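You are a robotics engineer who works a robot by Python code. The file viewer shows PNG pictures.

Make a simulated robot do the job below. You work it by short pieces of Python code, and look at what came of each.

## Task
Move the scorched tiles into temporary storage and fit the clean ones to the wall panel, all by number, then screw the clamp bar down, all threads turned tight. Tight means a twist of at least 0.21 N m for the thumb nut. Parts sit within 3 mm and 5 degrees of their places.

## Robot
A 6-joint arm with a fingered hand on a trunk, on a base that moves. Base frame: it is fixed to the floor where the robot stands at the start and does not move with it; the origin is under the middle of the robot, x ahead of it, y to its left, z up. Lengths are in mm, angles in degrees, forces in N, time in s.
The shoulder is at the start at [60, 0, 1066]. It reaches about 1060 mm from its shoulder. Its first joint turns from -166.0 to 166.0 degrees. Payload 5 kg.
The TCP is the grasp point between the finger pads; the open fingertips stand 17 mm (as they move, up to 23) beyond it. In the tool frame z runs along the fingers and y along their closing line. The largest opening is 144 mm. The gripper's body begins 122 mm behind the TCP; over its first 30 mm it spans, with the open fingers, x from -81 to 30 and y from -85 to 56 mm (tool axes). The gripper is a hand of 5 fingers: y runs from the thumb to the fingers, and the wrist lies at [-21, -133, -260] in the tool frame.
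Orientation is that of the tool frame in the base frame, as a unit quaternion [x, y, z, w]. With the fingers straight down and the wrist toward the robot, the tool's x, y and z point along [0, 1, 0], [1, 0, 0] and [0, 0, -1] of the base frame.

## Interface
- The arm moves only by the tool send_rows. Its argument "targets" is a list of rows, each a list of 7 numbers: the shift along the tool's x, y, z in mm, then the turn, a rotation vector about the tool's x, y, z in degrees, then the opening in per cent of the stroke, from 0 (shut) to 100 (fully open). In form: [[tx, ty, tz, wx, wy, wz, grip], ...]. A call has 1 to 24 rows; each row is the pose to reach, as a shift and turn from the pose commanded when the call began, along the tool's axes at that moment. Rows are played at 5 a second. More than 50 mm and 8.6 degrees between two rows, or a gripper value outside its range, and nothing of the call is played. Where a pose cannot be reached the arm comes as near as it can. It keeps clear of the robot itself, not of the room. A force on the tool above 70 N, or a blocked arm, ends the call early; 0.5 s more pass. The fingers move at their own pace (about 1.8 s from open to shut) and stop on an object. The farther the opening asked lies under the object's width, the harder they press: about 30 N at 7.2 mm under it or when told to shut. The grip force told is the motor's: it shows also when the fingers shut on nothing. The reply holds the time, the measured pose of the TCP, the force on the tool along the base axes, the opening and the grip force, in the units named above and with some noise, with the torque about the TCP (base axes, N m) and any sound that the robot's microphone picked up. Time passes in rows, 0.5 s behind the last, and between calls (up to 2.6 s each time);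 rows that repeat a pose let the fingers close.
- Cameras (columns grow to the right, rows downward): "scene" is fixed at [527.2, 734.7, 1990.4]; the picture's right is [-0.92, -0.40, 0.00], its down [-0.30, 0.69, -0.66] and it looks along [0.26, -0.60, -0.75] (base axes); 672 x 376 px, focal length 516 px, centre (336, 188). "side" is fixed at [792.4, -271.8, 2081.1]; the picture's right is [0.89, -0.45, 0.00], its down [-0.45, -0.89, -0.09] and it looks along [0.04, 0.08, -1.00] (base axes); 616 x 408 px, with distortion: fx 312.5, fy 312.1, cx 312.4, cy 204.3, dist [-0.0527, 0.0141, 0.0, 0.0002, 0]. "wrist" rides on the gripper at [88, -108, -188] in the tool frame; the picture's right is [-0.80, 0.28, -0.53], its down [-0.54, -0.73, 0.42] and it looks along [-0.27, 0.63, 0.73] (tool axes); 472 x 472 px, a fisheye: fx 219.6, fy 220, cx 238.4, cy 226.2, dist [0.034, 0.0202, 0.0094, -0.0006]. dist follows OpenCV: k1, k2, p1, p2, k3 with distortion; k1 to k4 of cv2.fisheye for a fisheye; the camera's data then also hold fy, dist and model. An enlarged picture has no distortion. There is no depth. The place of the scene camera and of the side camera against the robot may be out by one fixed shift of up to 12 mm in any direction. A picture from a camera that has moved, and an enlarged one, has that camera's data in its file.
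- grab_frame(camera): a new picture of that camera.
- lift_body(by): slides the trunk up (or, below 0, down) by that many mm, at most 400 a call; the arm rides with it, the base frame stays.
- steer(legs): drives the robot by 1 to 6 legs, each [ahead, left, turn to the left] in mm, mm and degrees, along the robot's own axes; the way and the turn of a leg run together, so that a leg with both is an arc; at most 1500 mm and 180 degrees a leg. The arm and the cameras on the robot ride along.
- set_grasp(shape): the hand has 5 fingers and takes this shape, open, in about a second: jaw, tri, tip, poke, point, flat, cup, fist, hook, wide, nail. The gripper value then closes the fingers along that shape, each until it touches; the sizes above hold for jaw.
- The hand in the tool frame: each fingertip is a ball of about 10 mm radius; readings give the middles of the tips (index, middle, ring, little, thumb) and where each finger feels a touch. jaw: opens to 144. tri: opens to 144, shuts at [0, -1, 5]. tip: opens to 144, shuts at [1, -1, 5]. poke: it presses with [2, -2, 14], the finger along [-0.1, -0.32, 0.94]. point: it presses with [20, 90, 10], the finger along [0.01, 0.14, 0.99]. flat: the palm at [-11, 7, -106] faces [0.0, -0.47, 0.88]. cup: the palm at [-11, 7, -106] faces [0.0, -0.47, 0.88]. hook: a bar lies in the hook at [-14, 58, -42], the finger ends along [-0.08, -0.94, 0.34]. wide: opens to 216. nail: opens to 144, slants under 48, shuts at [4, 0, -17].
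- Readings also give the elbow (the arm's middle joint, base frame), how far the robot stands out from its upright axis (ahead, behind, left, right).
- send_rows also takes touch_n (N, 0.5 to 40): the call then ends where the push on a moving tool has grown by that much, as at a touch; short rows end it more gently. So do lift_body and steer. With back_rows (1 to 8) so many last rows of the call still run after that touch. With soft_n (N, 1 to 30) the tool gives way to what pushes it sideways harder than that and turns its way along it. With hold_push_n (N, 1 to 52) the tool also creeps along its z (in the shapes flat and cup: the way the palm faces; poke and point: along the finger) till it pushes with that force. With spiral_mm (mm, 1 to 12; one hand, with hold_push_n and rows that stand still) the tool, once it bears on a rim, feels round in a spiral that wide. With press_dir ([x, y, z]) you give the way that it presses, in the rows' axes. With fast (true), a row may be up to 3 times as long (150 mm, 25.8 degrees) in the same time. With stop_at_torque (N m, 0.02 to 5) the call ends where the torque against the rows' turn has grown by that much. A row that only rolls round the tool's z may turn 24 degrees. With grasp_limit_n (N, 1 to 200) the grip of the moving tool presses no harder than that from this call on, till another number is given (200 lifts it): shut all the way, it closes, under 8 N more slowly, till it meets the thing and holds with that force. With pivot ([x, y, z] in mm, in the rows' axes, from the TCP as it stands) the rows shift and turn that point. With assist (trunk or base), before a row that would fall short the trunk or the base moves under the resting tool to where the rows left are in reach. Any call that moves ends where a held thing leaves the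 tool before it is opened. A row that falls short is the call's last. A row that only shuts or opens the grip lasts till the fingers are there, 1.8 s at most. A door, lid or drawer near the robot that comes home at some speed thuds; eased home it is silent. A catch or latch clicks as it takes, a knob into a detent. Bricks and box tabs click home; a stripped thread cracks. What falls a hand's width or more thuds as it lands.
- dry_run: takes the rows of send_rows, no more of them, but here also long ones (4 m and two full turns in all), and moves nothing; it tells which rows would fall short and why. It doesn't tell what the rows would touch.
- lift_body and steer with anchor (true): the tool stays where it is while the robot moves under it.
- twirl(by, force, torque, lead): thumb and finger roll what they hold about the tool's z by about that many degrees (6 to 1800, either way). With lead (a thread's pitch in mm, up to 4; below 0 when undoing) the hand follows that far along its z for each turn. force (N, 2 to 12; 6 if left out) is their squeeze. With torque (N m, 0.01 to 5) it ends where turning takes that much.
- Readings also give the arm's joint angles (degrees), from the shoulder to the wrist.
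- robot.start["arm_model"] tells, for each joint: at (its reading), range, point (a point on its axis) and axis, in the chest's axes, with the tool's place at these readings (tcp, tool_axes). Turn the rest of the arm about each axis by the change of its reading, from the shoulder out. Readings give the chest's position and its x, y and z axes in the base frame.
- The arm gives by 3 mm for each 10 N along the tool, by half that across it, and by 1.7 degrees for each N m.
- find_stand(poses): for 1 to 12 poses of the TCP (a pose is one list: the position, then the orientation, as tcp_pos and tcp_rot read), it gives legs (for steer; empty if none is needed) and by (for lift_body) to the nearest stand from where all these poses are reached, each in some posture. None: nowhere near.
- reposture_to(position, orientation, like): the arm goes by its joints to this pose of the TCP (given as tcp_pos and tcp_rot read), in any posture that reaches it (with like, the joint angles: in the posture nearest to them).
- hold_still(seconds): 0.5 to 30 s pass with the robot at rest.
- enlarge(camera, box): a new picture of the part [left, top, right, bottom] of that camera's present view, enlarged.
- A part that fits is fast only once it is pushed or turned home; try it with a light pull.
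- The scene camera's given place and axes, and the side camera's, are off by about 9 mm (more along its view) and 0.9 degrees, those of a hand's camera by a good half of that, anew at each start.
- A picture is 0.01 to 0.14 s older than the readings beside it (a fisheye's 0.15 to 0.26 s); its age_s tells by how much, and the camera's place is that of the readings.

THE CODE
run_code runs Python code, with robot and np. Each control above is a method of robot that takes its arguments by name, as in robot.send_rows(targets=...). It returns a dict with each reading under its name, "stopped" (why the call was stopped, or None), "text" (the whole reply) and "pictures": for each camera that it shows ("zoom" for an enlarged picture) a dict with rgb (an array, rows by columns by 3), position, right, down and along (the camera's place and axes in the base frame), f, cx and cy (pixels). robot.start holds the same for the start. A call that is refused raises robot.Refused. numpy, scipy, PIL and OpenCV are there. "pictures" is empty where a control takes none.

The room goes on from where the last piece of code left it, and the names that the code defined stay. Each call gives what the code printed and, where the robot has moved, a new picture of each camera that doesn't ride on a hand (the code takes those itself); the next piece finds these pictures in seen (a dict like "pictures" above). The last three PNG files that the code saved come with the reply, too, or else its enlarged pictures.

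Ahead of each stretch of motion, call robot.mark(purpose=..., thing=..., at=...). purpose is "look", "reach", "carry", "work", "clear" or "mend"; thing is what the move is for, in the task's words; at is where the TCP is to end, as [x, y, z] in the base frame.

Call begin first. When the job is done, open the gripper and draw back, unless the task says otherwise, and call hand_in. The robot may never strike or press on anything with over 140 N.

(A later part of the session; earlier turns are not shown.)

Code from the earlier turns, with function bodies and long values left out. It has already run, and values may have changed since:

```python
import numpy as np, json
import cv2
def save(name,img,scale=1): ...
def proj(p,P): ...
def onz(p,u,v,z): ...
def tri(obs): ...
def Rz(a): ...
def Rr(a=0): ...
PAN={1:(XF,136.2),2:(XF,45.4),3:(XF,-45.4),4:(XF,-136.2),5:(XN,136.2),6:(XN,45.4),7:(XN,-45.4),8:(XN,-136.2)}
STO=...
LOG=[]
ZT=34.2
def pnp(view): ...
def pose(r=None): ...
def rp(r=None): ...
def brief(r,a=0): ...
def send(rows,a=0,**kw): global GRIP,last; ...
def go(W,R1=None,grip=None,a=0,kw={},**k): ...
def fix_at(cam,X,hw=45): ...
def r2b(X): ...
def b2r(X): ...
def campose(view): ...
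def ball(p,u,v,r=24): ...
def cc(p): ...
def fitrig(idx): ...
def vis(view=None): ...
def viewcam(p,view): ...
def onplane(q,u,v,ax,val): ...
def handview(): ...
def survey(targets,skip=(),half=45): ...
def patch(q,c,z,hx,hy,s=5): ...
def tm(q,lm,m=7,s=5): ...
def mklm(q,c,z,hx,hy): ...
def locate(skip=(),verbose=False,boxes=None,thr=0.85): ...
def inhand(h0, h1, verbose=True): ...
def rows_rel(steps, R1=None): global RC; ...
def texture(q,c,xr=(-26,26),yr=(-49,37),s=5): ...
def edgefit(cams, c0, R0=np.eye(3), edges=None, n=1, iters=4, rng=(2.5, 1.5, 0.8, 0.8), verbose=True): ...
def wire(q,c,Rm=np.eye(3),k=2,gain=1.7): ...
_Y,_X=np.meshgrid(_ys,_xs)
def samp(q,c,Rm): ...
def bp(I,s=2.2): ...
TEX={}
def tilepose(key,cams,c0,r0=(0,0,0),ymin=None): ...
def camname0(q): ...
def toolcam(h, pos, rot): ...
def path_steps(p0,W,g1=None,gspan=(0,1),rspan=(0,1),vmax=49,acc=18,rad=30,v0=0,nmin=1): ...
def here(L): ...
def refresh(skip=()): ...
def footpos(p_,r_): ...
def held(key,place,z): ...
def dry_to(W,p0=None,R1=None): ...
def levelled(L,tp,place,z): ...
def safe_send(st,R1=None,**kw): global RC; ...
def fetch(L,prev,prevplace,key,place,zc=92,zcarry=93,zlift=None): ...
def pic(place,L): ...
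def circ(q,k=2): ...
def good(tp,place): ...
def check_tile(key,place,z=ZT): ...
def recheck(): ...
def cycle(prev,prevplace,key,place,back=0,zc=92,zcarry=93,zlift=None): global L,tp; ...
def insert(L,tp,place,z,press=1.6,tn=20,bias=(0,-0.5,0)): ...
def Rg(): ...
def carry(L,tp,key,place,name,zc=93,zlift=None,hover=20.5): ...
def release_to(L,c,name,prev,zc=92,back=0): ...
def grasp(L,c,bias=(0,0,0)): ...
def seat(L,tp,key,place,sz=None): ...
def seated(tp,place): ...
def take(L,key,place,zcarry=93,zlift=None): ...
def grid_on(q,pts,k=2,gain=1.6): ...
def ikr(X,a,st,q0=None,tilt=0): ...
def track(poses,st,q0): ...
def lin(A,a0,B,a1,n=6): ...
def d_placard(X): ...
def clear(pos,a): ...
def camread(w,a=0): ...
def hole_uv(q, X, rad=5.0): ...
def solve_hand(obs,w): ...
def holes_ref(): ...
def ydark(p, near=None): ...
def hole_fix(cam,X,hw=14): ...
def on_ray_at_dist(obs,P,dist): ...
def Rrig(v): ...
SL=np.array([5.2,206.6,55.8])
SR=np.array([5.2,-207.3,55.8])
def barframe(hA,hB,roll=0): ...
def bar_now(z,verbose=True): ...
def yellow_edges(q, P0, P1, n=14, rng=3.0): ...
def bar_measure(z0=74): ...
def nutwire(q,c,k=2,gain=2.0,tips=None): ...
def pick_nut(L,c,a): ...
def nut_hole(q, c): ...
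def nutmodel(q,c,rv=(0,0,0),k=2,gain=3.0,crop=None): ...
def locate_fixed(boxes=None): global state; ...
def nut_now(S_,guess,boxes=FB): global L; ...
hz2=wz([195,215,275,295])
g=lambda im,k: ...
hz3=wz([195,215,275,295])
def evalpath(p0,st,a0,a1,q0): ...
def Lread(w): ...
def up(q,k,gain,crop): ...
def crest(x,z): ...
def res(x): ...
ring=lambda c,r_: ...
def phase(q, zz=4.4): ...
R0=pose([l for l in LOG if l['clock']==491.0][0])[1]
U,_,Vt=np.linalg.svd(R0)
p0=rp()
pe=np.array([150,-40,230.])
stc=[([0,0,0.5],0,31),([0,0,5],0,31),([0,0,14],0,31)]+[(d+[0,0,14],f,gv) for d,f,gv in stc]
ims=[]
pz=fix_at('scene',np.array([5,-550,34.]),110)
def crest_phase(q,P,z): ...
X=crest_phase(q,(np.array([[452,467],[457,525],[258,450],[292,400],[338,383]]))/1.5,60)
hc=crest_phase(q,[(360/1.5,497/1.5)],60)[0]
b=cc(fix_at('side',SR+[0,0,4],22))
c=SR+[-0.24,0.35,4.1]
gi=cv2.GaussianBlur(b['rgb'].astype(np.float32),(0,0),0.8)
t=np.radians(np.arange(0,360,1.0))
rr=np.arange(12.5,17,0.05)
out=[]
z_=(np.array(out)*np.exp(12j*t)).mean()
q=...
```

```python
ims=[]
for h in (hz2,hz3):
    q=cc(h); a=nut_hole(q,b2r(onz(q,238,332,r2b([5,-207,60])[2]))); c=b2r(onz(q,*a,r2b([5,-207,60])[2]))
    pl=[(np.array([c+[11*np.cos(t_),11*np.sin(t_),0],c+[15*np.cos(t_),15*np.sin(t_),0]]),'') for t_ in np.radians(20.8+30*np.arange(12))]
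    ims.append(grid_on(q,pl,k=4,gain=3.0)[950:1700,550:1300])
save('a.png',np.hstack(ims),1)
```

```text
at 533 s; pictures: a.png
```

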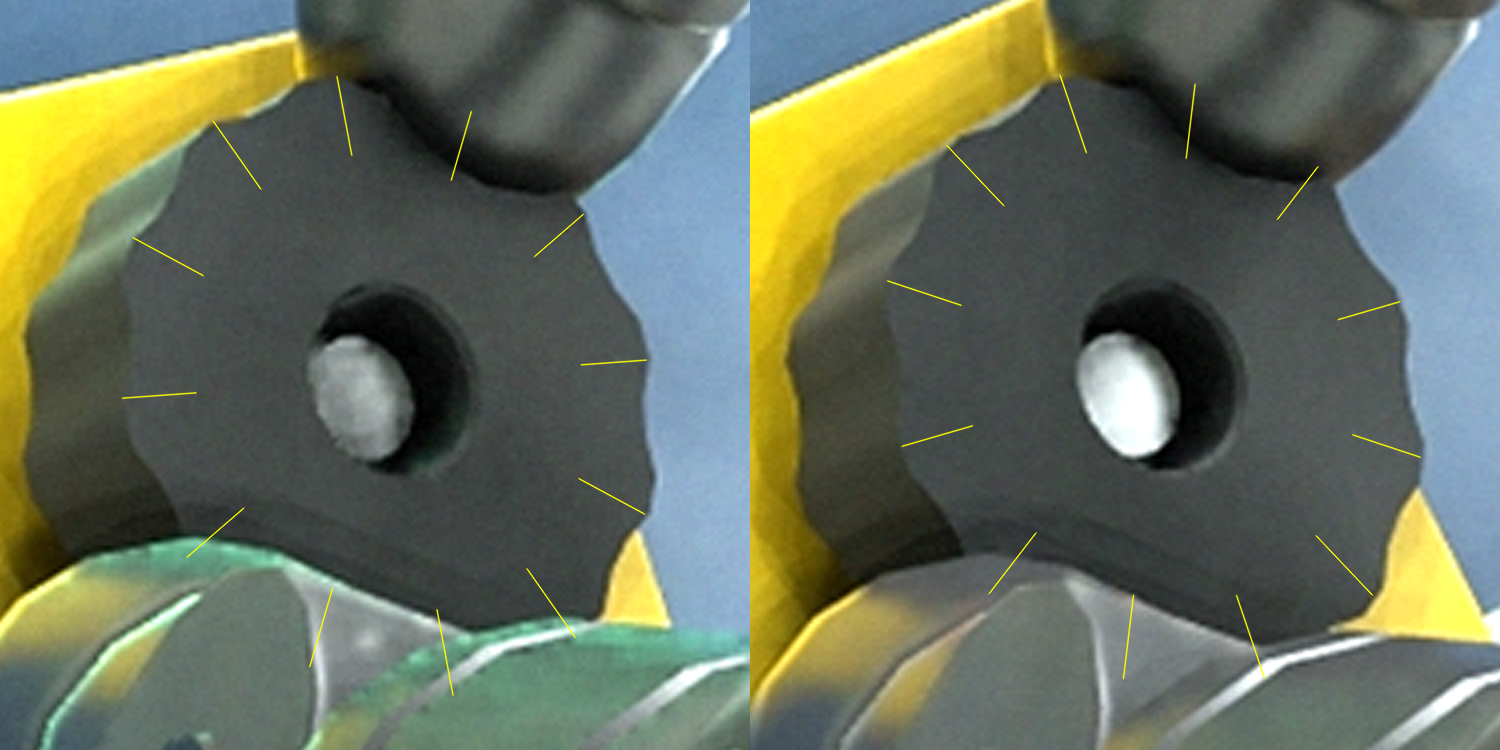

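Request:
hand_in()

```text
Handed in.
```

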